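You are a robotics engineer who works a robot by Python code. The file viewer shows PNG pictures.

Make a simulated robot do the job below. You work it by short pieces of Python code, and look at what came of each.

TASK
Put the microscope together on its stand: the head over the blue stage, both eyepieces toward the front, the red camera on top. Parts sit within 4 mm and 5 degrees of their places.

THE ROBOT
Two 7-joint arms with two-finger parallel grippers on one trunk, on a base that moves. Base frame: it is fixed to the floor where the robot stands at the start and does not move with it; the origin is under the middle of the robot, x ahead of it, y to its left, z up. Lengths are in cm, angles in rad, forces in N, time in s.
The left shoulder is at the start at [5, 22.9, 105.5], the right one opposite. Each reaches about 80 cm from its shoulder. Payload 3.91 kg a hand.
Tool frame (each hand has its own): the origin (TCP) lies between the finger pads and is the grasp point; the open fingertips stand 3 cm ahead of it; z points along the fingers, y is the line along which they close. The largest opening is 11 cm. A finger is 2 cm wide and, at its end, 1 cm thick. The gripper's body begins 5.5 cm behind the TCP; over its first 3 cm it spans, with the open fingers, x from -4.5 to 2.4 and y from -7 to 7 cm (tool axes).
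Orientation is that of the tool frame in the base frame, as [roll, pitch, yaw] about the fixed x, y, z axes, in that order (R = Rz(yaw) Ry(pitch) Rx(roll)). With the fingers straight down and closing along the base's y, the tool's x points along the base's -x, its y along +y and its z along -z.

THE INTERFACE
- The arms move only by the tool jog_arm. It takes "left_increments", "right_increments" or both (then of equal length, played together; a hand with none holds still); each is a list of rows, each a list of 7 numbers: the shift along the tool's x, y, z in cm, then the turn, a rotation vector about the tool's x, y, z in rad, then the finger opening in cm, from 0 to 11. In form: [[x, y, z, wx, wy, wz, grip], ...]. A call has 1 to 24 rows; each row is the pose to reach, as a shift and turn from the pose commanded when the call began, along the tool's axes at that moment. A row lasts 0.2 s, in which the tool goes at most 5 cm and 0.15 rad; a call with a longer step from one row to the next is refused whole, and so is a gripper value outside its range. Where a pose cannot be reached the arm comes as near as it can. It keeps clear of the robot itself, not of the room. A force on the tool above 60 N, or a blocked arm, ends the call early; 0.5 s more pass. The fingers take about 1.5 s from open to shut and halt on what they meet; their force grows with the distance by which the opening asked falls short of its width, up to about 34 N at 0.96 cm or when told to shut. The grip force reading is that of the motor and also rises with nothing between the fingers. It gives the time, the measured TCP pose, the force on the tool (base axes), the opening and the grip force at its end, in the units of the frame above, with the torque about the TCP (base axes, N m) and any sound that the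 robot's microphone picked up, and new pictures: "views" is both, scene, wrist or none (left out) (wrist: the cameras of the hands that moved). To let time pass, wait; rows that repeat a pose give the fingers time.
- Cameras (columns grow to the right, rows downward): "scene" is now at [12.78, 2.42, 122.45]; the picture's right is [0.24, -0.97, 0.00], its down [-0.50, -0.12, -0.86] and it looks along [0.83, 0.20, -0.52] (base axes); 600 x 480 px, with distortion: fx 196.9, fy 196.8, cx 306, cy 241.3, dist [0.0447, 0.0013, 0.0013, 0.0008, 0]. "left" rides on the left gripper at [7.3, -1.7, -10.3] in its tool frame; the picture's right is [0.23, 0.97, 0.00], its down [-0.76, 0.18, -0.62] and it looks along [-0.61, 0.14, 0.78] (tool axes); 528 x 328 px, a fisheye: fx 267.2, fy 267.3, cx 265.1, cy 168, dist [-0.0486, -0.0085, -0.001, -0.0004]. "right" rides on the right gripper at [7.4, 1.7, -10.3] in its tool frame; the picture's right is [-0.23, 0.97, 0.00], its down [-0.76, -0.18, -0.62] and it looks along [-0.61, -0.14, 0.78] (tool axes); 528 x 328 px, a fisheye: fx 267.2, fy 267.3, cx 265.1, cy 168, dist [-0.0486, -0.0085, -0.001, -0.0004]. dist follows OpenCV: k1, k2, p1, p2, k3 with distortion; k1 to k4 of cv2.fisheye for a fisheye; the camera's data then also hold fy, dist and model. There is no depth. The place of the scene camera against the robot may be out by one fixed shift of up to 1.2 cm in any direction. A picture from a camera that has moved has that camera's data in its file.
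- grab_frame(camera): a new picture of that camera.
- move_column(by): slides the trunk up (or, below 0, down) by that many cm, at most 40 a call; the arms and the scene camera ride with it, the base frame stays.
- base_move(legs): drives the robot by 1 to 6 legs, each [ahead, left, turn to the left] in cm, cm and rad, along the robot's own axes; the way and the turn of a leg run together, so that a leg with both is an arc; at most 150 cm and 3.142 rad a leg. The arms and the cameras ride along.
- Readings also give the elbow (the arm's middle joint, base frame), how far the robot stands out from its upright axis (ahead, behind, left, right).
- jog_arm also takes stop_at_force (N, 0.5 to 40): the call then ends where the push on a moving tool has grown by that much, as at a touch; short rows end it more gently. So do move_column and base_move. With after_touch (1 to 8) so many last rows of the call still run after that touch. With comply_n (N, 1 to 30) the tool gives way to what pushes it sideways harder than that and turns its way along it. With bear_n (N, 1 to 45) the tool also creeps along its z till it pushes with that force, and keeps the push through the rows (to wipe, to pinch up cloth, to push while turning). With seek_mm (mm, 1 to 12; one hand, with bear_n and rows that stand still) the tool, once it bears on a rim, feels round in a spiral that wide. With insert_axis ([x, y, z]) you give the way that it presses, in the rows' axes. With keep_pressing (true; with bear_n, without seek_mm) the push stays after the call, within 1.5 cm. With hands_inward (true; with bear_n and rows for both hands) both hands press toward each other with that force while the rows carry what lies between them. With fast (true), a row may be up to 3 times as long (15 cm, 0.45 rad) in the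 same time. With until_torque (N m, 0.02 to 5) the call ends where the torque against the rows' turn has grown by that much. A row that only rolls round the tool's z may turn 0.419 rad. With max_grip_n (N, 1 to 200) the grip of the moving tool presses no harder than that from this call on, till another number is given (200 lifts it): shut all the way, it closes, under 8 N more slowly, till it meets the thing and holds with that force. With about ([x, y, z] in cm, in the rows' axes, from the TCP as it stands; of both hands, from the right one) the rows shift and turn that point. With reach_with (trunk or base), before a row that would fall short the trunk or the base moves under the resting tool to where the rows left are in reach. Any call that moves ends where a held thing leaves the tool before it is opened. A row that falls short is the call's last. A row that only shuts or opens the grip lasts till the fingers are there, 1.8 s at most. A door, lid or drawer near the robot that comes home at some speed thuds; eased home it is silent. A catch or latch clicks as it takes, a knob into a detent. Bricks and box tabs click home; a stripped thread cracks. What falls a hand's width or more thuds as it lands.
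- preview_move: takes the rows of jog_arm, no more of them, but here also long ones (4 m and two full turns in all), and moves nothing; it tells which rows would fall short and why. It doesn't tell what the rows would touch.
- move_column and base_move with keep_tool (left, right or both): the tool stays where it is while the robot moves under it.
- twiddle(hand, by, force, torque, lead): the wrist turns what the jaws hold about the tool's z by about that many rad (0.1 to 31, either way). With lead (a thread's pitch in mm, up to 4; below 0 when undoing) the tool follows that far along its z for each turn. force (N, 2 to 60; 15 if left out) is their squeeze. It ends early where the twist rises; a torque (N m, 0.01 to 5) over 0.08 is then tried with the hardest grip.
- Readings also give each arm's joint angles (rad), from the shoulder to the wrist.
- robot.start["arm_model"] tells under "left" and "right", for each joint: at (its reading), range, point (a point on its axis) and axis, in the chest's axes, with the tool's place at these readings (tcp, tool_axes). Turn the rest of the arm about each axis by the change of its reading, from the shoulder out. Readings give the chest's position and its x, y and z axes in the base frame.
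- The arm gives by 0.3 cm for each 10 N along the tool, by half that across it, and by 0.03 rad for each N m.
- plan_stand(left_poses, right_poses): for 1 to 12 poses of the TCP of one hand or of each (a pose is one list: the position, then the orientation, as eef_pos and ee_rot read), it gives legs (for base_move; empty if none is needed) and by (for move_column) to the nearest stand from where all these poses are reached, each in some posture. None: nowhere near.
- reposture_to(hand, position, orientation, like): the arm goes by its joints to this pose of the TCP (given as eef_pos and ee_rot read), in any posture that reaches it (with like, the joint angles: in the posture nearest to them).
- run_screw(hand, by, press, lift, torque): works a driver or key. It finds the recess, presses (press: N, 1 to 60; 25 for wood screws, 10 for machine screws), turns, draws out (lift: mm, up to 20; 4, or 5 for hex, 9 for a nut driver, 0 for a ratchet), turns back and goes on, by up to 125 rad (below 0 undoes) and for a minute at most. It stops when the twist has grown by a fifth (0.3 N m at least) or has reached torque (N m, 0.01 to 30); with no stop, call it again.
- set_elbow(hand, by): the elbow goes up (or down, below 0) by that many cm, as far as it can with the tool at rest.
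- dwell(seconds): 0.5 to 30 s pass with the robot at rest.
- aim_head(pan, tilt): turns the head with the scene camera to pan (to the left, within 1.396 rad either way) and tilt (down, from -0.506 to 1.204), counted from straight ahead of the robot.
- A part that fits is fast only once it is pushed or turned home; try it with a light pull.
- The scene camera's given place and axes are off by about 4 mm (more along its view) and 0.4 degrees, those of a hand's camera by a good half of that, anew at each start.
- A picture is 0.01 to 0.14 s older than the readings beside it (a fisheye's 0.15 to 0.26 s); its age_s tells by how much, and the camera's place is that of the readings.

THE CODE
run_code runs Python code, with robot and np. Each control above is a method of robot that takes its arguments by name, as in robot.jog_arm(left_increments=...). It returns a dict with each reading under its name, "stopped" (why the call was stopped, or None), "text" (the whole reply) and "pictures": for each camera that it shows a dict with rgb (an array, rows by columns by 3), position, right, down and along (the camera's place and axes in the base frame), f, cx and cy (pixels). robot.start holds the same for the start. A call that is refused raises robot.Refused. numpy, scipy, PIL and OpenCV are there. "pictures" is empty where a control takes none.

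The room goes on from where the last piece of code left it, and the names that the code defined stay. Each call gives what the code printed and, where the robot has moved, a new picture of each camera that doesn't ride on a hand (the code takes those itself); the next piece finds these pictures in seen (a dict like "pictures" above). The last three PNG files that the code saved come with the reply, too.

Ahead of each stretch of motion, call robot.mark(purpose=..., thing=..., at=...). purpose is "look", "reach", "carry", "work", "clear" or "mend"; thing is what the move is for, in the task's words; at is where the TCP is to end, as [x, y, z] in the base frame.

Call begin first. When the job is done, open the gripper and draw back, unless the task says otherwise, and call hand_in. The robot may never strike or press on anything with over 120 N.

Request:
begin()

```text
The code runs in /workdir/runs/start0.
time: 0.0
left_eef_pos: [32.71, 25.78, 126.23]
left_ee_rot: [-3.142, 0.002, -3.141]
left_contact_force: [-0.5, 0.5, -0.1]
left_ft_torque: [0.0, 0.0, 0.02]
left_finger_gap: 11.0
left_grasp_force: 0.2
left_joint angles: [-0.152, 2.506, 0.829, 1.447, -0.595, 2.011, -2.534]
left_elbow: [10.17, 40.26, 130.89]
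right_eef_pos: [41.4, -4.78, 117.33]
right_ee_rot: [-3.141, 0.0, 3.141]
right_contact_force: [0.4, 0.2, -0.4]
right_ft_torque: [0.0, -0.02, -0.03]
right_finger_gap: 11.02
right_grasp_force: 0.0
right_joint angles: [2.162, 0.264, -1.393, 1.295, -1.065, 2.011, -1.941]
right_elbow: [30.12, -29.1, 122.82]
trunk travel left (down, up): [-27.5, 22.8]
robot x, y, heading: [-0.02, 0.14, 0.003]
stands out: [45.9, 29.5, 47.5, 35.7]
chest position: [0.06, -0.02, 105.59]
chest axes: [[1.0, 0.0, 0.0], [0.0, 1.0, 0.0], [0.0, 0.0, 1.0]]
head pan, tilt: [0.241, 0.541]
at 0 s; pictures: scene
```

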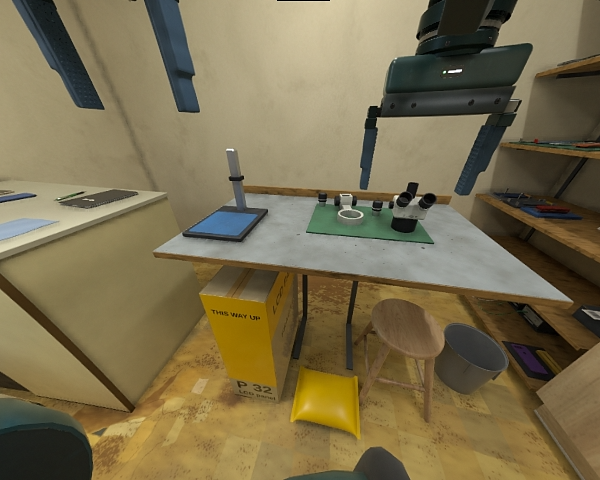

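```python
from PIL import Image
import cv2
print(robot.start.keys())
print(robot.start['arm_model'])
p=robot.start['pictures']['scene']
print({k:v for k,v in p.items() if k!='rgb'})
def crop(p,x0,y0,x1,y1,s,name):
    im=Image.fromarray(p['rgb'] if isinstance(p,dict) else p).crop((x0,y0,x1,y1)); im=im.resize((int(im.width*s),int(im.height*s)),Image.BICUBIC); im.save(name)
crop(p,170,135,450,255,5,'a.png')
r=robot.grab_frame(camera='right'); print(r.keys()); Image.fromarray(r['pictures']['right']['rgb']).save('r.png')
r=robot.grab_frame(camera='left'); Image.fromarray(r['pictures']['left']['rgb']).save('l.png')
```

```text
dict_keys(['stopped', 'text', 'time', 'left_eef_pos', 'left_ee_rot', 'left_contact_force', 'left_ft_torque', 'left_finger_gap', 'left_grasp_force', 'left_joint angles', 'left_elbow', 'right_eef_pos', 'right_ee_rot', 'right_contact_force', 'right_ft_torque', 'right_finger_gap', 'right_grasp_force', 'right_joint angles', 'right_elbow', 'trunk travel left (down, up)', 'robot x, y, heading', 'stands out', 'chest position', 'chest axes', 'head pan, tilt', 'pictures', 'arm_model'])
{'left': {'at': [-0.15184, 2.50717, 0.82903, 1.44723, -0.59498, 2.00992, -2.53404], 'range': [[-1.15192, 2.96706], [-0.40143, 2.56563], [-2.56563, 2.56563], [0.03491, 2.51327], [-2.86234, 2.86234], [-2.00713, 2.00713], [-3.00197, 3.00197]], 'point': [[5.0, 16.46, 0.0], [5.0, 22.9, 0.0], [6.13, 28.41, 7.4], [10.24, 40.09, 25.34], [17.44, 36.45, 30.92], [32.61, 25.92, 39.6], [32.61, 25.92, 34.1]], 'axis': [[0.0, -1.0, 0.0], [0.9885, 0.0, -0.1513], [-0.1218, -0.5927, -0.7961], [0.6682, 0.5441, -0.5074], [-0.7434, 0.5162, -0.4253], [0.5705, 0.8213, -0.0002], [0.0, 0.0003, 1.0]], 'slides': [False, False, False, False, False, False, False], 'tcp': [32.61, 25.92, 20.6], 'tool_axes': [[-1.0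, -0.0004, 0.0], [-0.0004, 1.0, -0.0003], [0.0, -0.0003, -1.0]]}, 'right': {'at': [2.16211, 0.2632, -1.3926, 1.29573, -1.06413, 2.00992, -1.94063], 'range': [[-1.15192, 2.96706], [-0.40143, 2.56563], [-2.56563, 2.56563], [0.03491, 2.51327], [-2.86234, 2.86234], [-2.00713, 2.00713], [-3.00197, 3.00197]], 'point': [[5.0, -16.46, 0.0], [5.0, -22.9, 0.0], [12.46, -25.32, 5.01], [30.08, -29.07, 17.26], [34.7, -21.98, 22.23], [41.38, -4.77, 30.9], [41.38, -4.77, 25.4]], 'axis': [[0.0, -1.0, 0.0], [0.5574, 0.0, -0.8302], [0.8016, -0.2602, 0.5382], [-0.5869, -0.1712, 0.7914], [0.3273, 0.8438, 0.4253], [-0.9323, 0.3616, 0.0001], [-0.0001, 0.0001, -1.0]], 'slides': [False, False, False, False, False, False, False], 'tcp': [41.38, -4.77, 11.9], 'tool_axes': [[-1.0, 0.0002, 0.0001], [0.0002, 1.0, 0.0001], [-0.0001, 0.0001, -1.0]]}}
{'position': array([ 12.78,   2.42, 122.45]), 'right': array([ 0.2391, -0.971 ,  0.    ]), 'down': array([-0.5001, -0.1231, -0.8571]), 'along': array([ 0.8323,  0.2049, -0.5151]), 'f': 196.9, 'cx': 306.0, 'cy': 241.3, 'fy': 196.8, 'dist': array([0.0447, 0.0013, 0.0013, 0.0008, 0.    ]), 'model': 'radial', 'age_s': 0.038}
dict_keys(['stopped', 'text', 'taken', 'pictures'])
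at 0 s; pictures: a.png, r.png, l.png
```

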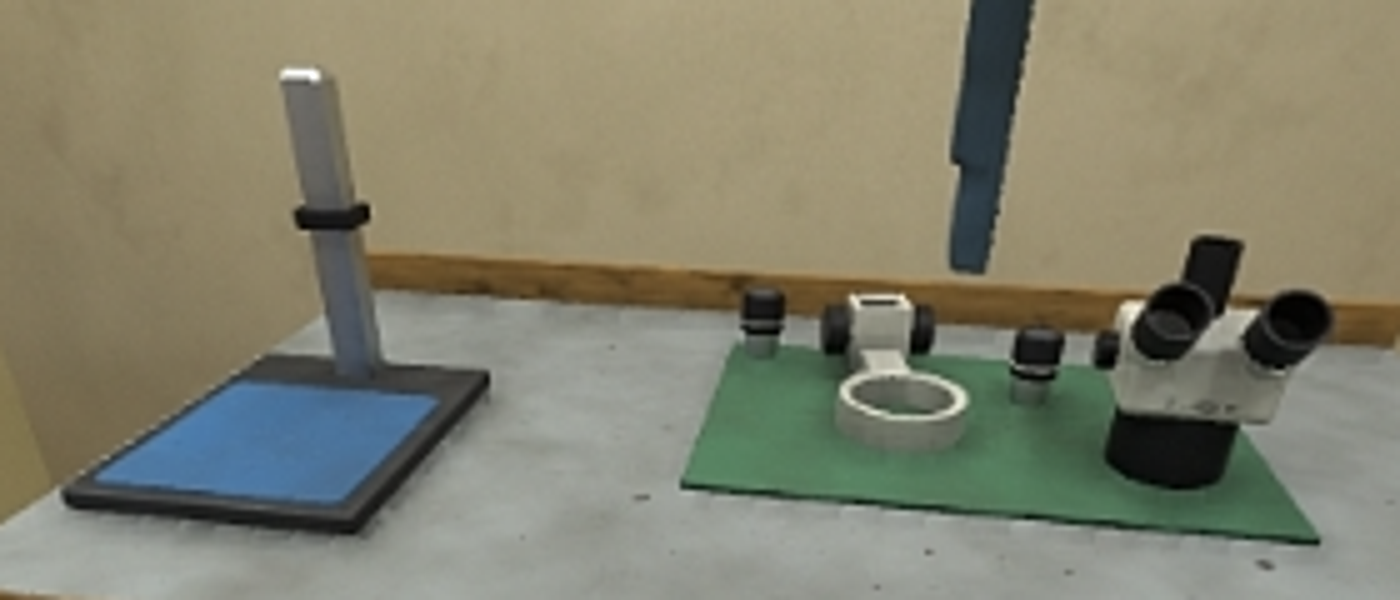

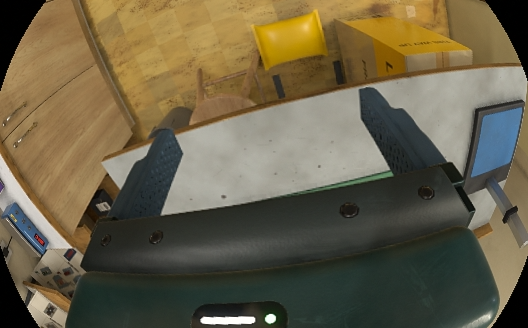

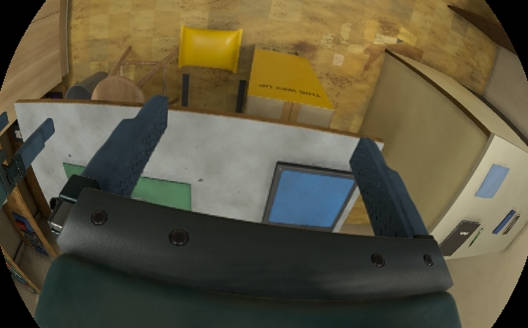

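```python
from scipy.spatial.transform import Rotation as Rot
from scipy.optimize import least_squares
np.set_printoptions(precision=3,suppress=True,linewidth=160)
def Kof(p): return np.array([[p['f'],0,p['cx']],[0,p.get('fy',p['f']),p['cy']],[0,0,1.]])
def Rof(p): return np.array([p['right'],p['down'],p['along']],float)
def ray(p,u,v):
    pt=np.array([[[u,v]]],float)
    if p['model']=='fisheye': q=cv2.fisheye.undistortPoints(pt,Kof(p),np.array(p['dist'],float))
    else: q=cv2.undistortPoints(pt,Kof(p),np.array(p['dist'],float))
    d=Rof(p).T@np.array([q[0,0,0],q[0,0,1],1]); return np.array(p['position'],float),d/np.linalg.norm(d)
def proj(p,P):
    P=np.atleast_2d(np.array(P,float)); c=(P-np.array(p['position']))@Rof(p).T
    if p['model']=='fisheye':
        r=np.hypot(c[:,0],c[:,1]); th=np.arctan2(r,c[:,2]); k=p['dist']
        td=th*(1+k[0]*th**2+k[1]*th**4+k[2]*th**6+k[3]*th**8); s=td/np.maximum(r,1e-9)
        return np.stack([p['f']*c[:,0]*s+p['cx'],p['fy']*c[:,1]*s+p['cy']],1)
    return cv2.projectPoints(c,np.zeros(3),np.zeros(3),Kof(p),np.array(p['dist'],float))[0][:,0]
def onz(p,u,v,z):
    o,d=ray(p,u,v); return o+d*(z-o[2])/d[2]
def tri(obs):
    A=np.zeros((3,3));b=np.zeros(3)
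    for p,u,v in obs:
        o,d=ray(p,u,v);M=np.eye(3)-np.outer(d,d);A+=M;b+=M@o
    X=np.linalg.solve(A,b); return X,[np.round(proj(p,X)[0]-[u,v],1) for p,u,v in obs]
def grab(c): return robot.grab_frame(camera=c)['pictures'][c]
S0=robot.start['pictures']['scene'];L0=grab('left');R0=grab('right')
print({k:v for k,v in L0.items() if k!='rgb'})
from PIL import ImageDraw
def zoom(p,x0,y0,x1,y1,s,name,pts=None,lines=None,step=10,gain=1.0,gamma=1.0):
    a=p['rgb'] if isinstance(p,dict) else p
    a=np.clip(255*(np.clip(a.astype(float)*gain,0,255)/255)**gamma,0,255).astype(np.uint8)
    im=Image.fromarray(a).crop((x0,y0,x1,y1)); im=im.resize((int(im.width*s),int(im.height*s)),Image.BICUBIC)
    d=ImageDraw.Draw(im)
    f=lambda u,v:((u-x0+.5)*s,(v-y0+.5)*s)
    if step:
        for u in range((x0//step+1)*step,x1,step):
            X=f(u,0)[0]; d.line([X,0,X,6],fill='yellow'); d.text((X-8,7),str(u),fill='yellow')
        for v in range((y0//step+1)*step,y1,step):
            Y=f(0,v)[1]; d.line([0,Y,6,Y],fill='yellow'); d.text((8,Y-5),str(v),fill='yellow')
    if pts is not None:
        for u,v in pts:
            X,Y=f(u,v); d.ellipse([X-2,Y-2,X+2,Y+2],outline='red')
    if lines is not None:
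        for l in lines: d.line([f(u,v) for u,v in l],fill='red',width=1)
    im.save(name)
zoom(S0,170,140,290,250,9,'a.png')
zoom(L0,250,140,390,250,8,'b.png')
zoom(S0,300,170,450,250,9,'c.png')
```

```text
{'position': array([ 25.46,  24.32, 136.27]), 'right': array([-0.226,  0.974, -0.001]), 'down': array([0.761, 0.177, 0.624]), 'along': array([ 0.608,  0.14 , -0.781]), 'f': 267.2, 'cx': 265.1, 'cy': 168.0, 'fy': 267.3, 'dist': array([-0.049, -0.009, -0.001, -0.   ]), 'model': 'fisheye', 'age_s': 0.189}
at 0 s; pictures: a.png, b.png, c.png
```

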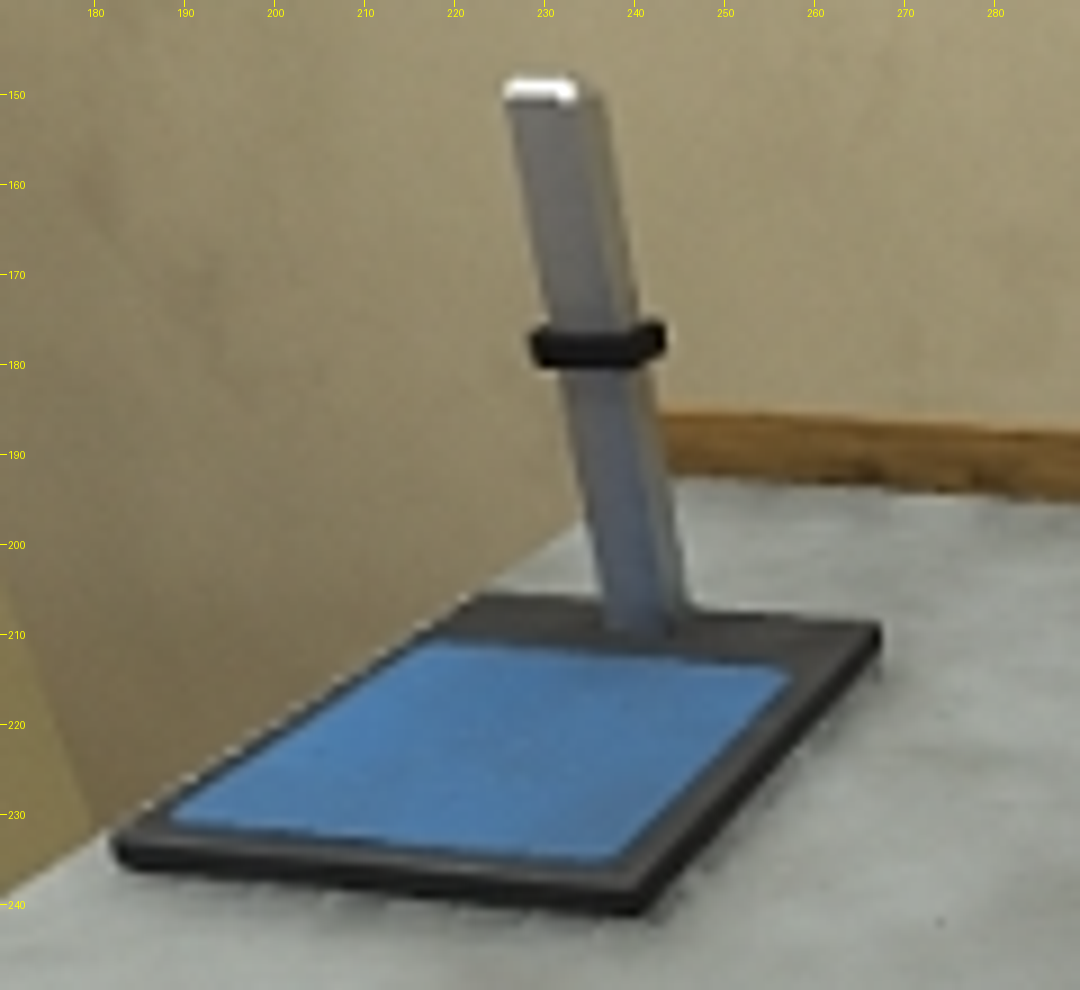

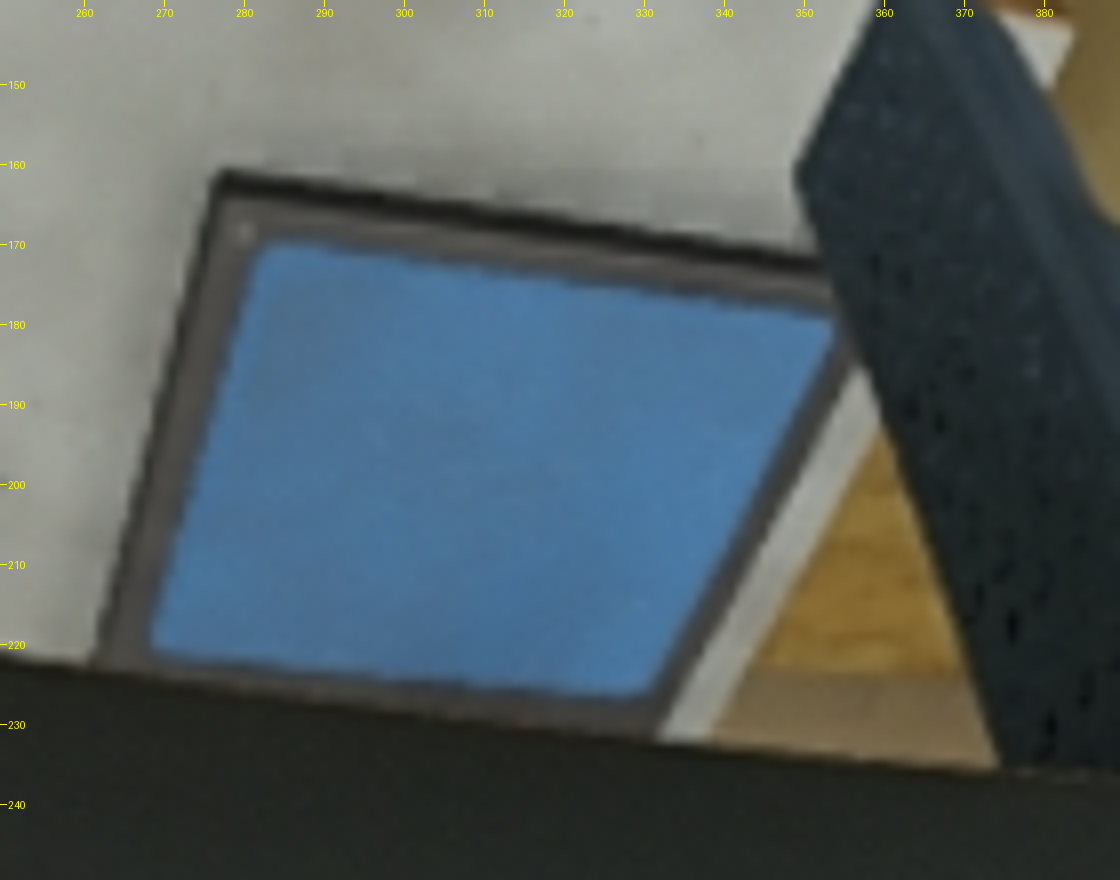

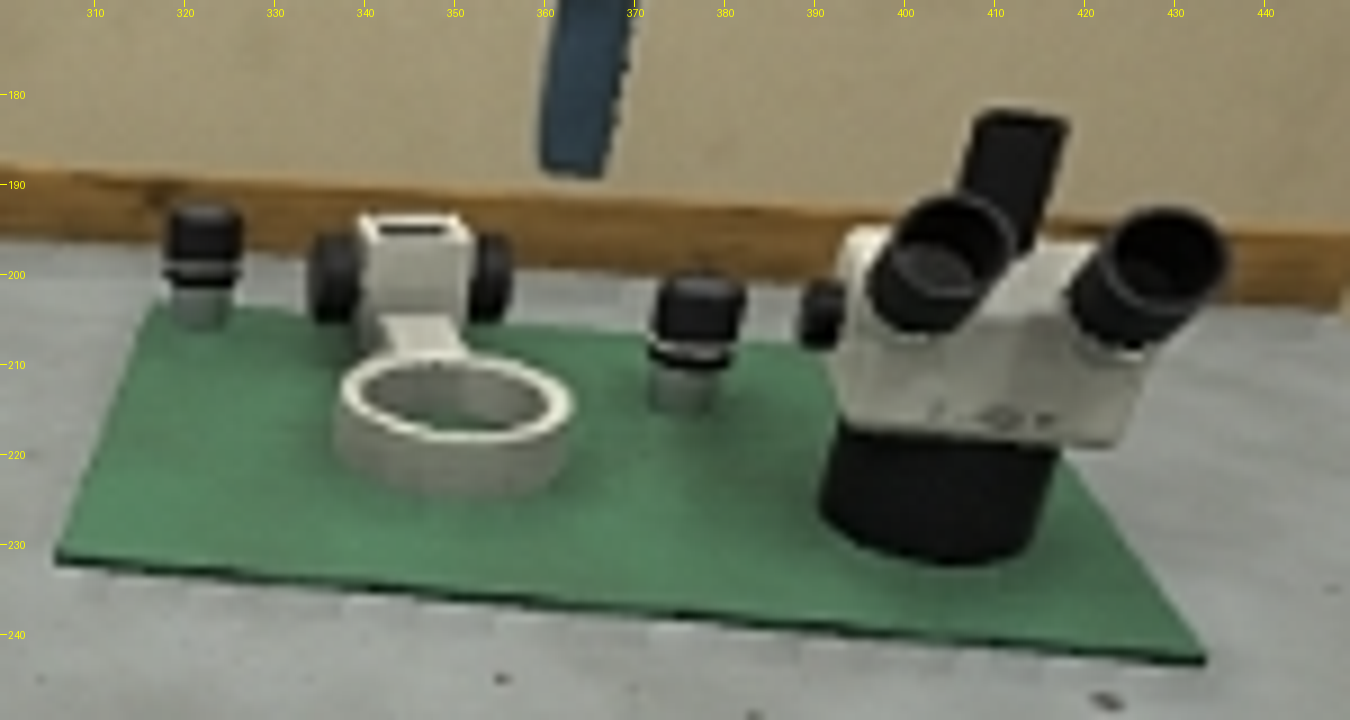

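```python
zoom(R0,440,80,528,260,6,'a.png')
for s,l in [((188.3,230.5),(354.5,179.3)),((237.3,235),(281.6,169.7)),((257.6,214),(268,220.6)),((217,210.7),(330.3,226.5))]:
    print(tri([(S0,*s),(L0,*l)]))
print('mat',tri([(S0,305.7,231),(L0,191,183.5)]))
for z in (84,85):
  for n,u,v in [('tabFL',153,252),('tabFR',573,301),('tabBR',449,205),('mat1',305.7,231),('mat2',433.5,242.5),('mat3',316.5,203.5),('post',241,208.5),('ring',349.5,219.5),('ey1',321.7,205),('ey2',375.5,214),('head',402,226)]:
    print(z,n,onz(S0,u,v,z))
for n,u,v in [('box',228,394),('box',278,403),('bag',291,421),('bag',360,440),('stool',428,421),('stool',361,403),('cab',131,411),('cabR',535,412)]:
    print(n,onz(S0,u,v,0))
zoom(S0,440,110,600,400,4,'b.png',step=20)
zoom(S0,0,160,200,280,5,'c.png',step=20)
```

```text
(array([58.323, 52.518, 92.565]), [array([-0.9,  0.4]), array([-1. ,  0.8])])
(array([58.939, 35.489, 92.943]), [array([-0.3,  0.2]), array([-0.4,  0.4])])
(array([75.369, 36.589, 93.004]), [array([-0.,  0.]), array([-0.,  0.])])
(array([74.758, 53.422, 92.83 ]), [array([-0.2,  0.1]), array([-0.2,  0.2])])
mat (array([68.829, 16.476, 91.568]), [array([-0.4,  0.4]), array([-0.7,  0.5])])
84 tabFL [55.685 66.617 84.   ]
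84 tabFR [ 63.396 -50.979  84.   ]
84 tabBR [129.321 -46.729  84.   ]
84 mat1 [82.945 19.822 84.   ]
84 mat2 [ 85.376 -28.082  84.   ]
84 mat3 [115.96   21.811  84.   ]
84 post [99.075 58.559 84.   ]
84 ring [98.785  2.844 84.   ]
84 ey1 [114.34   18.599  84.   ]
84 ey2 [108.234  -9.062  84.   ]
84 head [ 97.237 -19.295  84.   ]
85 tabFL [54.57  64.948 85.   ]
85 tabFR [ 62.079 -49.59   85.   ]
85 tabBR [126.29 -45.45  85.  ]
85 mat1 [81.12  19.369 85.   ]
85 mat2 [ 83.488 -27.289  85.   ]
85 mat3 [113.277  21.307  85.   ]
85 post [96.831 57.099 85.   ]
85 ring [96.548  2.833 85.   ]
85 ey1 [111.698  18.178  85.   ]
85 ey2 [105.751  -8.763  85.   ]
85 head [ 95.04 -18.73  85.  ]
box [51.45  53.746  0.   ]
box [53.828 27.102  0.   ]
bag [48.986 18.693  0.   ]
bag [ 50.606 -12.821   0.   ]
stool [ 65.393 -43.552   0.   ]
stool [ 64.008 -13.402   0.   ]
cab [35.85  95.397 -0.   ]
cabR [ 83.345 -92.761   0.   ]
at 0 s; pictures: a.png, b.png, c.png
```

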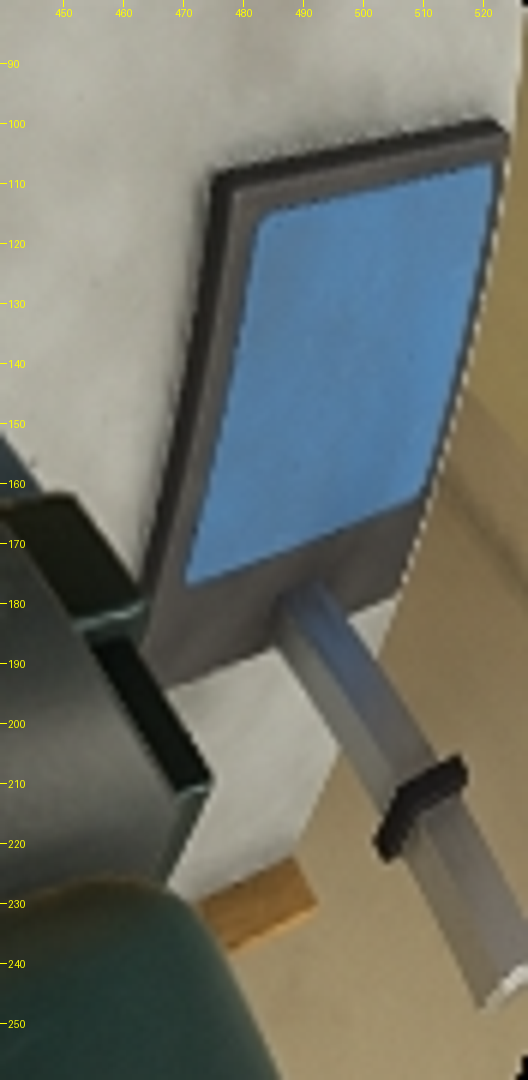

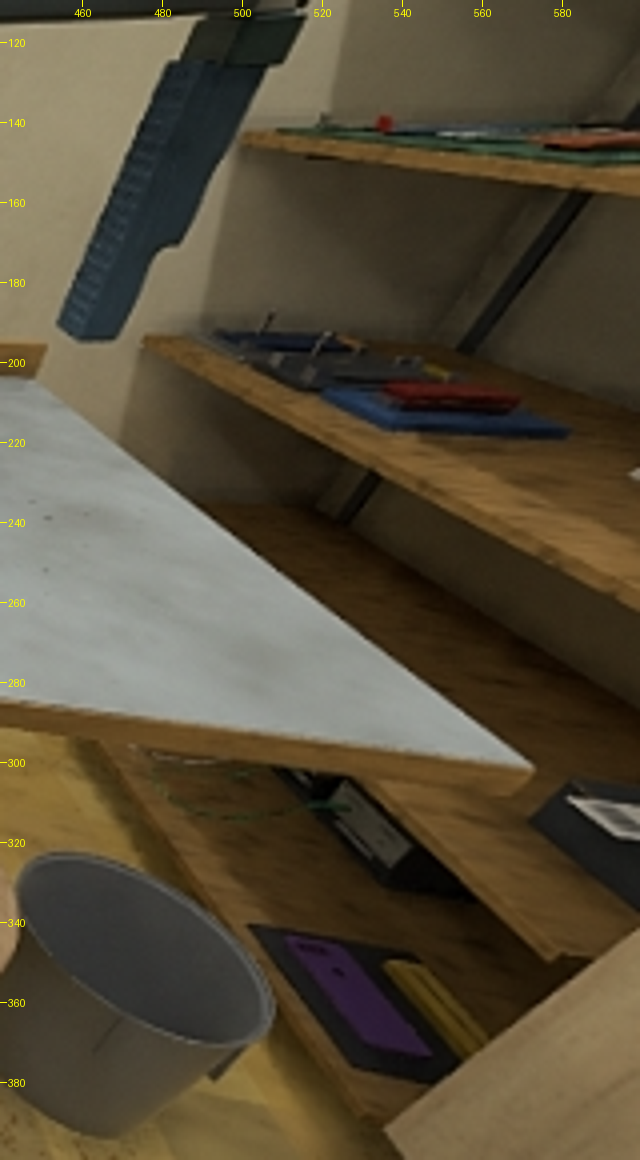

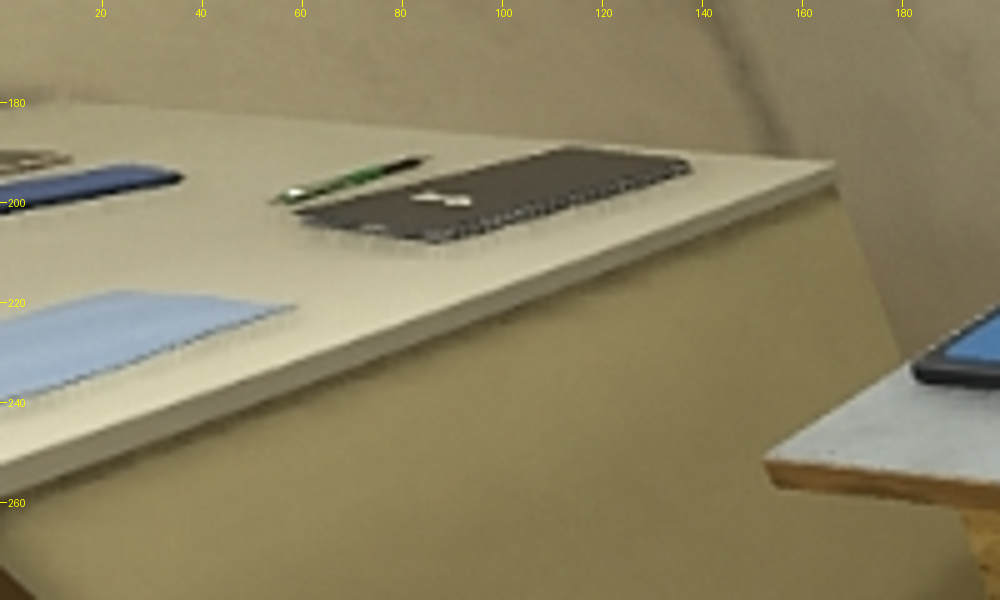

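```python
for s,l,r in [((188.3,230.5),(354.5,179.3),(521.5,106.3)),((237.3,235),(281.6,169.7),(482.7,115.3)),((257.6,214),(268,220.6),(470.3,177)),((217,210.7),(330.3,226.5),(509.3,162))]:
    print(tri([(S0,*s),(L0,*l),(R0,*r)]), tri([(L0,*l),(R0,*r)])[0])
z=91.3
for n,u,v in [('tabFL',153,252),('tabFR',573,301),('tabBR',449,205),('mat1',305.7,231),('mat2',433.5,242.5),('mat3',316.5,203.5),('ring',349.5,219.5),('ey1',321.7,205),('ey2',375.5,214),('head',402,226)]:
    print(z,n,onz(S0,u,v,z))
print('post',onz(S0,241,208.5,92.8))
print('posttop',tri([(S0,230.5,149),(R0,524,243.5)]))
print('collar',tri([(S0,235.7,177.5),(R0,509.5,214)]))
print(robot.start['text'])
```

```text
(array([57.77 , 52.101, 92.65 ]), [array([-1.2,  1.1]), array([-1.5, -1.1]), array([1.1, 2.5])]) [58.083 52.931 91.826]
(array([58.491, 35.269, 92.979]), [array([-0.5,  0.9]), array([-0.9, -1.4]), array([1.2, 2.5])]) [58.708 35.585 92.44 ]
(array([75.063, 36.454, 92.904]), [array([-0. ,  0.6]), array([-0.3, -1.1]), array([0.9, 1.9])]) [75.397 36.666 92.471]
(array([74.402, 53.204, 92.723]), [array([-0.2,  0.8]), array([-0.5, -1. ]), array([0.9, 1.9])]) [74.842 53.711 92.137]
91.3 tabFL [47.54  54.429 91.3  ]
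91.3 tabFR [ 53.786 -40.84   91.3  ]
91.3 tabBR [107.195 -37.397  91.3  ]
91.3 mat1 [69.624 16.518 91.3  ]
91.3 mat2 [ 71.593 -22.291  91.3  ]
91.3 mat3 [96.371 18.129 91.3  ]
91.3 ring [82.456  2.763 91.3  ]
91.3 ey1 [95.058 15.527 91.3  ]
91.3 ey2 [90.111 -6.882 91.3  ]
91.3 head [ 81.202 -15.172  91.3  ]
post [79.325 45.711 92.8  ]
posttop (array([ 77.535,  44.116, 114.278]), [array([0.6, 1. ]), array([0.8, 0.6])])
collar (array([ 77.33 ,  44.052, 105.199]), [array([0.6, 0.7]), array([0.8, 0.5])])
time: 0.0
left_eef_pos: [32.71, 25.78, 126.23]
left_ee_rot: [-3.142, 0.002, -3.141]
left_contact_force: [-0.5, 0.5, -0.1]
left_ft_torque: [0.0, 0.0, 0.02]
left_finger_gap: 11.0
left_grasp_force: 0.2
left_joint angles: [-0.152, 2.506, 0.829, 1.447, -0.595, 2.011, -2.534]
left_elbow: [10.17, 40.26, 130.89]
right_eef_pos: [41.4, -4.78, 117.33]
right_ee_rot: [-3.141, 0.0, 3.141]
right_contact_force: [0.4, 0.2, -0.4]
right_ft_torque: [0.0, -0.02, -0.03]
right_finger_gap: 11.02
right_grasp_force: 0.0
right_joint angles: [2.162, 0.264, -1.393, 1.295, -1.065, 2.011, -1.941]
right_elbow: [30.12, -29.1, 122.82]
trunk travel left (down, up): [-27.5, 22.8]
robot x, y, heading: [-0.02, 0.14, 0.003]
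stands out: [45.9, 29.5, 47.5, 35.7]
chest position: [0.06, -0.02, 105.59]
chest axes: [[1.0, 0.0, 0.0], [0.0, 1.0, 0.0], [0.0, 0.0, 1.0]]
head pan, tilt: [0.241, 0.541]
at 0 s; pictures: none, as the robot has not moved
```

```python
AM=robot.start['arm_model']
def fk(h,q,full=False):
    m=AM[h];R=np.eye(3);t=np.zeros(3);pts=[]
    for i in range(7):
        a=np.array(m['axis'][i]);a=a/np.linalg.norm(a);p=np.array(m['point'][i])
        pts.append(R@p+t)
        Ri=Rot.from_rotvec(a*(q[i]-m['at'][i])).as_matrix()
        t=R@(p-Ri@p)+t;R=R@Ri
    P=R@np.array(m['tcp'])+t;RR=R@np.array(m['tool_axes']).T
    return (P,RR,np.array(pts)) if full else (P,RR)
RD=np.diag([-1.,1,-1])
def Rz(a): return Rot.from_euler('z',a).as_matrix()
def Ry(a): return Rot.from_euler('y',a).as_matrix()
def Rx(a): return Rot.from_euler('x',a).as_matrix()
def ori(yaw,tilt,flip=False):  # degrees: fingers lean forward (toward yaw) by tilt
    R=Rz(np.radians(yaw))@Ry(-np.radians(tilt))@RD
    return R@Rz(np.pi) if flip else R
def eul(R): return Rot.from_matrix(R).as_euler('xyz')
def pose(P,R): return [float(x) for x in list(P)+list(eul(R))]
for h,ps in [('left',[pose([95,15.5,96],ori(0,0))]),('right',[pose([95,15.5,96],ori(0,0))]),('left',[pose([95,15.5,96],ori(0,45))]),('right',[pose([81,-15,104],ori(0,0))]),('right',[pose([96,-19,96],ori(0,0))]),('left',[pose([78.5,45,118],ori(0,0)),pose([92,3,95],ori(0,0))]),('right',[pose([78.5,45,118],ori(0,0)),pose([92,3,95],ori(0,0))]),('right',[pose([120,3,95],ori(0,0))])]:
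    try:
        r=robot.plan_stand(**{h+'_poses':ps});print(h,ps[0][:3],r['text'])
    except Exception as e: print(e)
```

```text
left [95.0, 15.5, 96.0] legs: [[30.0, 0.0, 0.0], [0.0, 0.0, -0.524]]
by: 10.0
right [95.0, 15.5, 96.0] legs: [[30.0, 0.0, 0.0], [0.0, 0.0, 1.047]]
by: 0.0
left [95.0, 15.5, 96.0] legs: [[30.0, 0.0, 0.0]]
by: 0.0
right [81.0, -15.0, 104.0] legs: [[30.0, 0.0, 0.0]]
by: 10.0
right [96.0, -19.0, 96.0] legs: [[30.0, 0.0, 0.0], [0.0, 0.0, 0.524]]
by: 10.0
left [78.5, 45.0, 118.0] legs: [[30.0, 0.0, 0.0], [0.0, 0.0, -0.524]]
by: 10.0
right [78.5, 45.0, 118.0] legs: [[22.5, 15.0, 0.0], [0.0, 0.0, 1.047]]
by: 20.0
right [120.0, 3.0, 95.0] legs: [[120.0, 75.0, 0.0], [0.0, 0.0, -0.524]]
by: 10.0
at 0 s; pictures: scene
```

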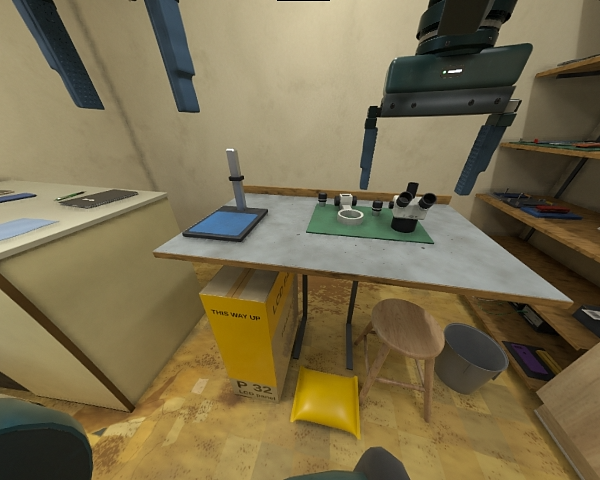

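```python
robot.mark(purpose='look',thing='microscope parts and stand',at=[41.4,-4.8,135.3])
r=robot.move_column(by=18); print(r['text'])
r=robot.aim_head(pan=0.2,tilt=0.9); print(r['text']); ST=r
S1=r['pictures']['scene']
zoom(S1,300,120,460,230,8,'a.png')
```

```text
time: 2.8
left_eef_pos: [32.6, 26.06, 144.01]
left_ee_rot: [-3.142, 0.002, -3.141]
left_contact_force: [0.1, 0.8, 0.2]
left_ft_torque: [0.03, -0.01, -0.02]
left_finger_gap: 11.0
left_grasp_force: 0.1
left_joint angles: [-0.152, 2.508, 0.829, 1.447, -0.595, 2.011, -2.534]
left_elbow: [9.95, 39.92, 148.81]
right_eef_pos: [41.31, -4.8, 135.36]
right_ee_rot: [-3.141, 0.0, 3.141]
right_contact_force: [-0.5, -0.2, -0.2]
right_ft_torque: [-0.02, 0.0, -0.02]
right_finger_gap: 11.02
right_grasp_force: 0.1
right_joint angles: [2.162, 0.264, -1.391, 1.295, -1.065, 2.011, -1.941]
right_elbow: [29.68, -28.99, 140.68]
trunk travel left (down, up): [-45.5, 4.8]
robot x, y, heading: [-0.02, 0.14, 0.003]
stands out: [45.9, 29.5, 47.5, 35.8]
chest position: [-0.04, -0.04, 123.37]
chest axes: [[1.0, 0.0, -0.0001], [0.0, 1.0, 0.0], [0.0001, 0.0, 1.0]]
head pan, tilt: [0.241, 0.541]
time: 4.0
left_eef_pos: [32.59, 26.06, 144.05]
left_ee_rot: [-3.142, 0.002, -3.141]
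left_contact_force: [-0.3, 0.2, 0.5]
left_ft_torque: [-0.02, -0.02, -0.01]
left_finger_gap: 11.0
left_grasp_force: 0.2
left_joint angles: [-0.152, 2.508, 0.829, 1.445, -0.595, 2.011, -2.534]
left_elbow: [9.95, 39.92, 148.81]
right_eef_pos: [41.43, -4.84, 135.46]
right_ee_rot: [-3.141, 0.0, 3.141]
right_contact_force: [0.4, 0.0, 0.2]
right_ft_torque: [-0.01, -0.05, -0.01]
right_finger_gap: 11.02
right_grasp_force: 0.0
right_joint angles: [2.162, 0.262, -1.391, 1.293, -1.065, 2.012, -1.941]
right_elbow: [29.88, -28.87, 140.67]
trunk travel left (down, up): [-45.5, 4.8]
robot x, y, heading: [-0.02, 0.14, 0.003]
stands out: [45.9, 29.5, 47.5, 35.7]
chest position: [-0.05, -0.04, 123.37]
chest axes: [[1.0, 0.0, 0.0], [0.0, 1.0, 0.0], [0.0, 0.0, 1.0]]
head pan, tilt: [0.201, 0.901]
at 4 s; pictures: scene, a.png
```

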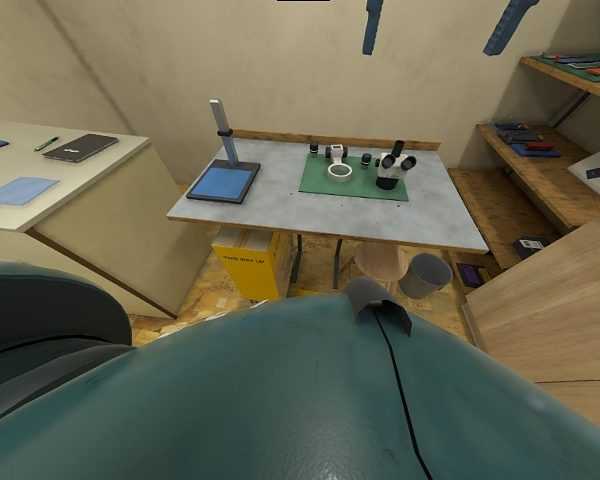

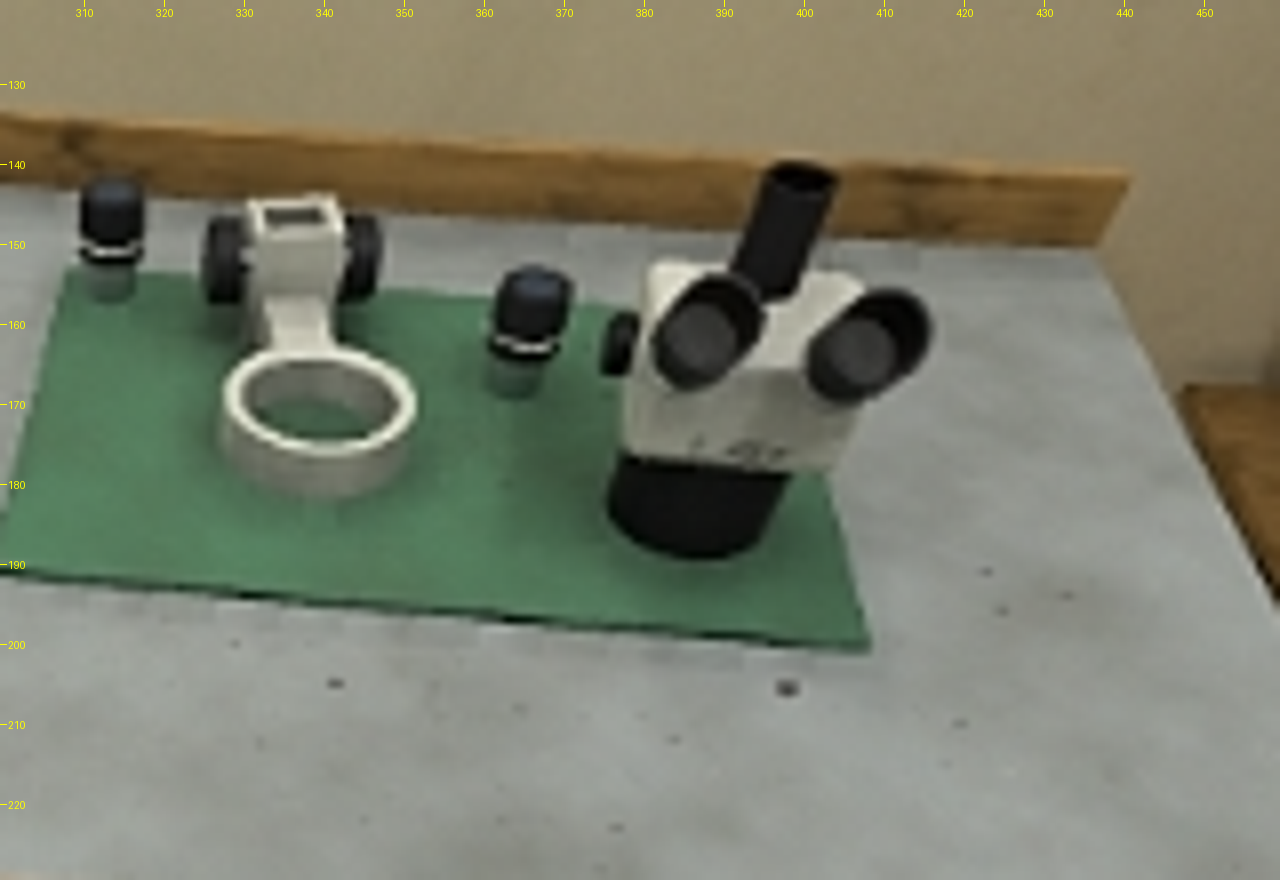

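```python
for z in (10,25,40):
    print(z,[onz(S0,u,479,z)[:2].round(0).tolist() for u in (100,150,200,250,280,420,480,550)])
    print(z,[onz(L0,u,1,z)[:2].round(0).tolist() for u in (100,150,200,250,300,350,420)])
for h,P in [('left',[98,15,96]),('left',[102,15,96]),('left',[106,15,96]),('left',[95,40,96]),('left',[90,50,96]),('left',[85,50,96]),('right',[95,40,96]),('right',[100,40,96]),('right',[92,0,96]),('right',[88,10,96]),('right',[100,-19,96]),('right',[104,-19,96]),('right',[108,-19,96])]:
    r=robot.plan_stand(**{h+'_poses':[pose(P,ori(0,0))]});print(h,P,r['text'].replace('\n',' '))
```

```text
10 [[17.0, 79.0], [21.0, 62.0], [24.0, 45.0], [28.0, 27.0], [31.0, 17.0], [43.0, -32.0], [49.0, -53.0], [56.0, -76.0]]
10 [[35.0, -62.0], [36.0, -30.0], [35.0, -4.0], [31.0, 19.0], [26.0, 40.0], [18.0, 63.0], [-0.0, 99.0]]
25 [[17.0, 69.0], [20.0, 54.0], [23.0, 39.0], [26.0, 24.0], [28.0, 15.0], [39.0, -28.0], [44.0, -45.0], [51.0, -65.0]]
25 [[34.0, -52.0], [35.0, -24.0], [34.0, -1.0], [31.0, 19.0], [26.0, 39.0], [19.0, 58.0], [3.0, 90.0]]
40 [[16.0, 59.0], [18.0, 46.0], [21.0, 33.0], [24.0, 21.0], [26.0, 13.0], [35.0, -23.0], [40.0, -38.0], [45.0, -55.0]]
40 [[33.0, -41.0], [34.0, -17.0], [33.0, 2.0], [30.0, 20.0], [26.0, 37.0], [20.0, 54.0], [6.0, 81.0]]
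left [98, 15, 96] legs: [[30.0, 0.0, 0.0], [0.0, 0.0, -1.047]] by: 0.0
left [102, 15, 96] legs: [[30.0, 0.0, 0.0], [0.0, 0.0, -1.047]] by: -10.0
left [106, 15, 96] legs: [[30.0, 0.0, 0.0], [0.0, 0.0, -1.047]] by: -10.0
left [95, 40, 96] legs: [[30.0, 0.0, 0.0], [0.0, 0.0, -0.524]] by: -10.0
left [90, 50, 96] legs: [[22.5, 15.0, 0.0], [0.0, 0.0, -0.524]] by: -10.0
left [85, 50, 96] legs: [[22.5, 15.0, 0.0], [0.0, 0.0, -0.524]] by: -10.0
right [95, 40, 96] legs: [[22.5, 15.0, 0.0], [0.0, 0.0, 1.571]] by: -10.0
right [100, 40, 96] legs: [[120.0, 75.0, 0.0]] by: -20.0
right [92, 0, 96] legs: [[30.0, 0.0, 0.0], [0.0, 0.0, 0.524]] by: -10.0
right [88, 10, 96] legs: [[22.5, 0.0, 0.0], [0.0, 0.0, 1.047]] by: 0.0
right [100, -19, 96] legs: [[30.0, -7.5, 0.0], [0.0, 0.0, 1.047]] by: 0.0
right [104, -19, 96] legs: [[30.0, -7.5, 0.0], [0.0, 0.0, 1.047]] by: -10.0
right [108, -19, 96] legs: [[30.0, -7.5, 0.0], [0.0, 0.0, 1.047]] by: -10.0
at 4 s; pictures: scene
```

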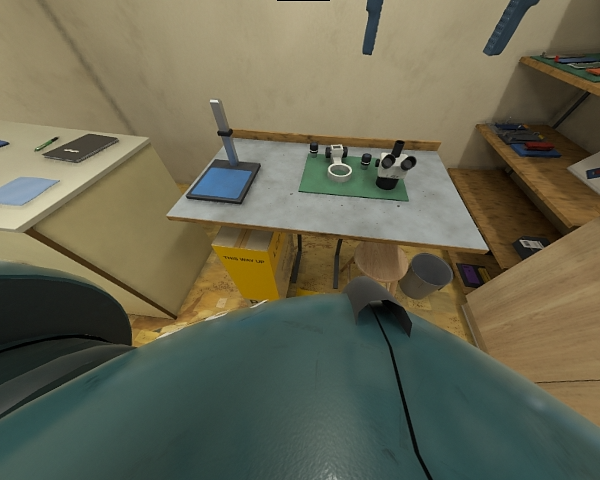

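```python
zoom(S0,270,350,380,450,6,'a.png')
zoom(L0,165,15,345,135,6,'b.png')
zoom(R0,240,0,380,90,6,'c.png')
```

```text
at 4 s; pictures: a.png, b.png, c.png
```

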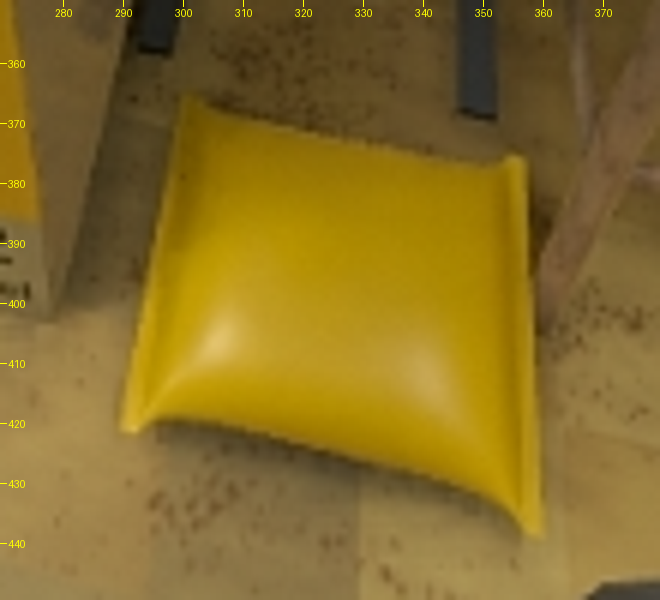

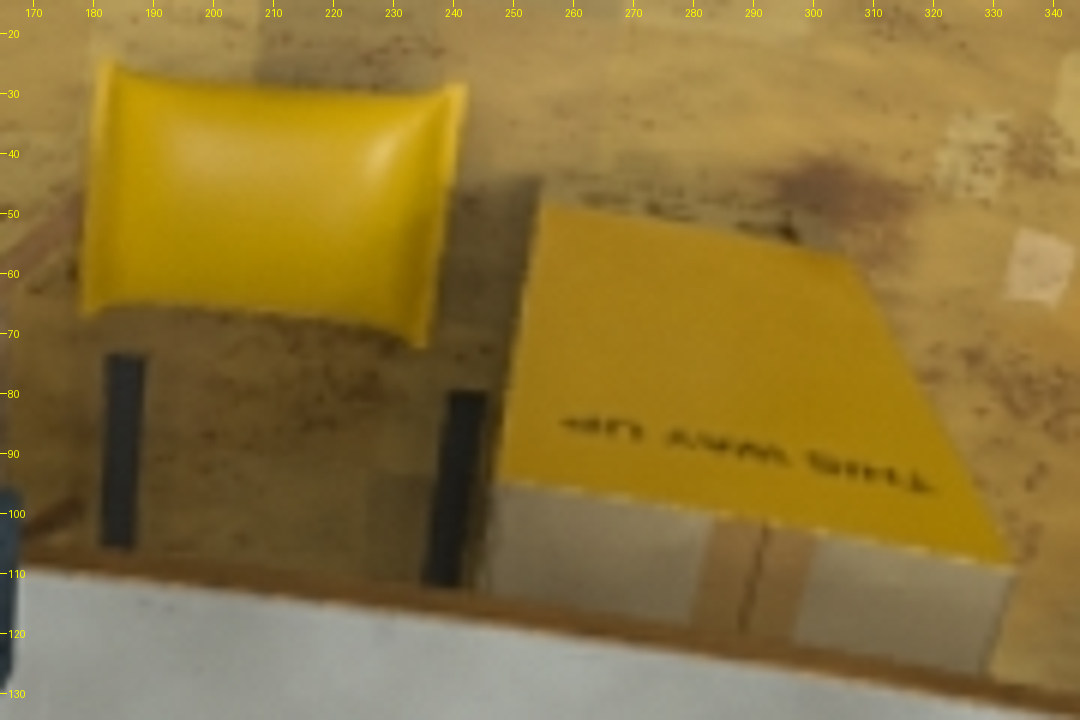

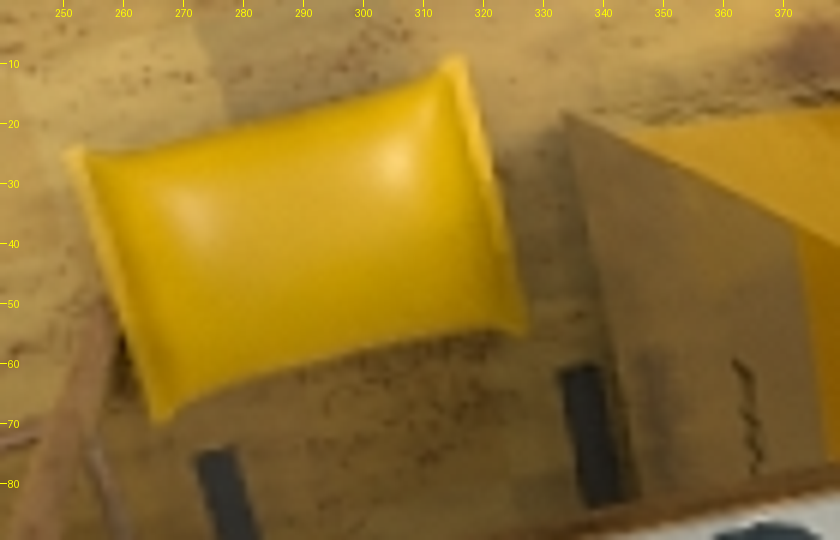

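```python
print('bag',tri([(S0,289.7,421.3),(L0,242,28.5),(R0,316.5,8.7)]))
print('bag',tri([(S0,360,439),(L0,181,24.5),(R0,250.3,24.5)]))
print('boxtop',tri([(S0,266,304),(L0,247,94.5)]))
for n,a,b in [('ringtop',(350.2,213.6),(339.4,169.5)),('hole',(345.2,194.9),(336.3,146.5)),('knobL',(336.7,200.4),(327.5,152)),('knobR',(353.7,200.2),(344.8,151.7)),('ey1top',(322.2,193),(313.6,143.2)),('ey2top',(377.6,201),(366.4,154.6)),('phototop',(413,182.7),(399.5,141.5)),('tubeL',(405,197.3),(388.5,160)),('tubeR',(429,198.5),(409.3,162))]:
    print(n,tri([(S0,*a),(S1,*b)]))
def ik_all(h,P,R,base,chz=123.4,n=12,seed=0):
    B=Rz(base[2]);Pc=B.T@(np.array(P,float)-[base[0],base[1],chz]);Rc=B.T@R
    rg=np.array(AM[h]['range']);rs=np.random.RandomState(seed);best=None
    def f(q):
        p,r=fk(h,q);m=np.minimum(q-rg[:,0],rg[:,1]-q)
        return np.r_[p-Pc,30*Rot.from_matrix(r@Rc.T).as_rotvec(),0.3*np.maximum(0,0.7-m)]
    for i in range(n):
        q0=np.clip(AM[h]['at'],rg[:,0]+.01,rg[:,1]-.01) if i==0 else rs.uniform(rg[:,0],rg[:,1])
        s=least_squares(f,q0,bounds=(rg[:,0],rg[:,1]),max_nfev=40)
        e=np.linalg.norm(s.fun[:6]);m=np.minimum(s.x-rg[:,0],rg[:,1]-s.x).min()
        if best is None or (e<0.1,m if e<0.1 else -e)>(best[0]<0.1,best[1] if best[0]<0.1 else -best[0]):best=(e,m,s.x)
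    return best
T=[('neck',[88,3,95],ori(0,15)),('neckpost',[75,44.7,118],ori(4,15)),('head',[82,-15,106],ori(0,15)),('headon',[70,44.5,127],ori(4,15)),('ey1',[95,15.5,97],ori(0,20)),('ey2',[90,-7,97],ori(0,20)),('eyin',[59,44,122],ori(4,65)),('cam',[94,-18,97],ori(0,20)),('camon',[70,44.5,129],ori(4,20))]
for h,b in [('right',(17,22,np.radians(50)))]:
    for n,P,R in T: print(h,n,ik_all(h,P,R,b,n=1))
```

```text
bag (array([45.895, 17.635,  8.64 ]), [array([0.7, 1.2]), array([-0.4,  0.1]), array([1.4, 0.2])])
bag (array([ 47.722, -12.099,   9.399]), [array([1.1, 1.3]), array([-0.4, -0.2]), array([1.7, 0.4])])
boxtop (array([52.916, 25.728, 71.926]), [array([-0.2,  0.2]), array([-0.3,  0.2])])
ringtop (array([82.371,  2.809, 93.716]), [array([-0.1, -0. ]), array([0.1, 0. ])])
hole (array([93.149,  5.706, 97.165]), [array([0.1, 0. ]), array([-0.1, -0. ])])
knobL (array([92.938,  9.002, 94.661]), [array([-0.1,  0. ]), array([0.1, 0. ])])
knobR (array([94.09 ,  2.018, 94.897]), [array([0.3, 0. ]), array([-0.2, -0. ])])
ey1top (array([95.259, 15.526, 96.617]), [array([0.1, 0. ]), array([-0.1, -0. ])])
ey2top (array([89.616, -6.605, 96.793]), [array([-0.1, -0. ]), array([0.1, 0. ])])
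phototop (array([ 81.691, -14.889, 106.026]), [array([0.1, 0. ]), array([-0.1, -0. ])])
tubeL (array([ 74.186, -11.995, 103.608]), [array([-0.,  0.]), array([0.1, 0. ])])
tubeR (array([ 73.592, -17.949, 103.863]), [array([0.1, 0. ]), array([-0., -0.])])
right neck (np.float64(0.004079414043330511), np.float64(0.5590925105556566), array([ 1.231,  1.753, -1.629,  1.512, -1.663,  0.976, -2.443]))
right neckpost (np.float64(0.0007484691409505863), np.float64(0.4570669362767015), array([ 2.115,  0.744, -1.99 ,  1.459, -1.439,  1.55 , -1.705]))
right head (np.float64(0.0033992762418664476), np.float64(0.04907015330166686), array([ 1.515,  2.199, -1.532,  1.508, -1.586,  1.309, -2.953]))
right headon (np.float64(0.0011547942131452655), np.float64(0.3314821179041385), array([ 2.333,  0.657, -2.021,  1.457, -1.263,  1.676, -1.669]))
right ey1 (np.float64(1.7546800178752841e-12), np.float64(0.699999999997245), array([ 1.575,  1.385, -1.866,  1.26 , -1.747,  1.047, -2.301]))
right ey2 (np.float64(0.0031516403269379882), np.float64(0.24816377452831606), array([ 1.369,  1.884, -1.742,  1.361, -1.566,  0.902, -2.754]))
right eyin (np.float64(0.001929939994871783), np.float64(0.26227569612422785), array([ 2.458,  0.287, -2.202,  2.147, -1.762,  1.745, -0.768]))
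right cam (np.float64(3.6455393416974404), np.float64(1.5987211554602254e-14), array([ 1.699,  1.865, -1.955,  1.031, -1.571,  0.952, -3.002]))
right camon (np.float64(0.001201322436721233), np.float64(0.31322162577191737), array([ 2.37 ,  0.639, -2.015,  1.47 , -1.317,  1.694, -1.655]))
at 4 s; pictures: none, as the robot has not moved
```

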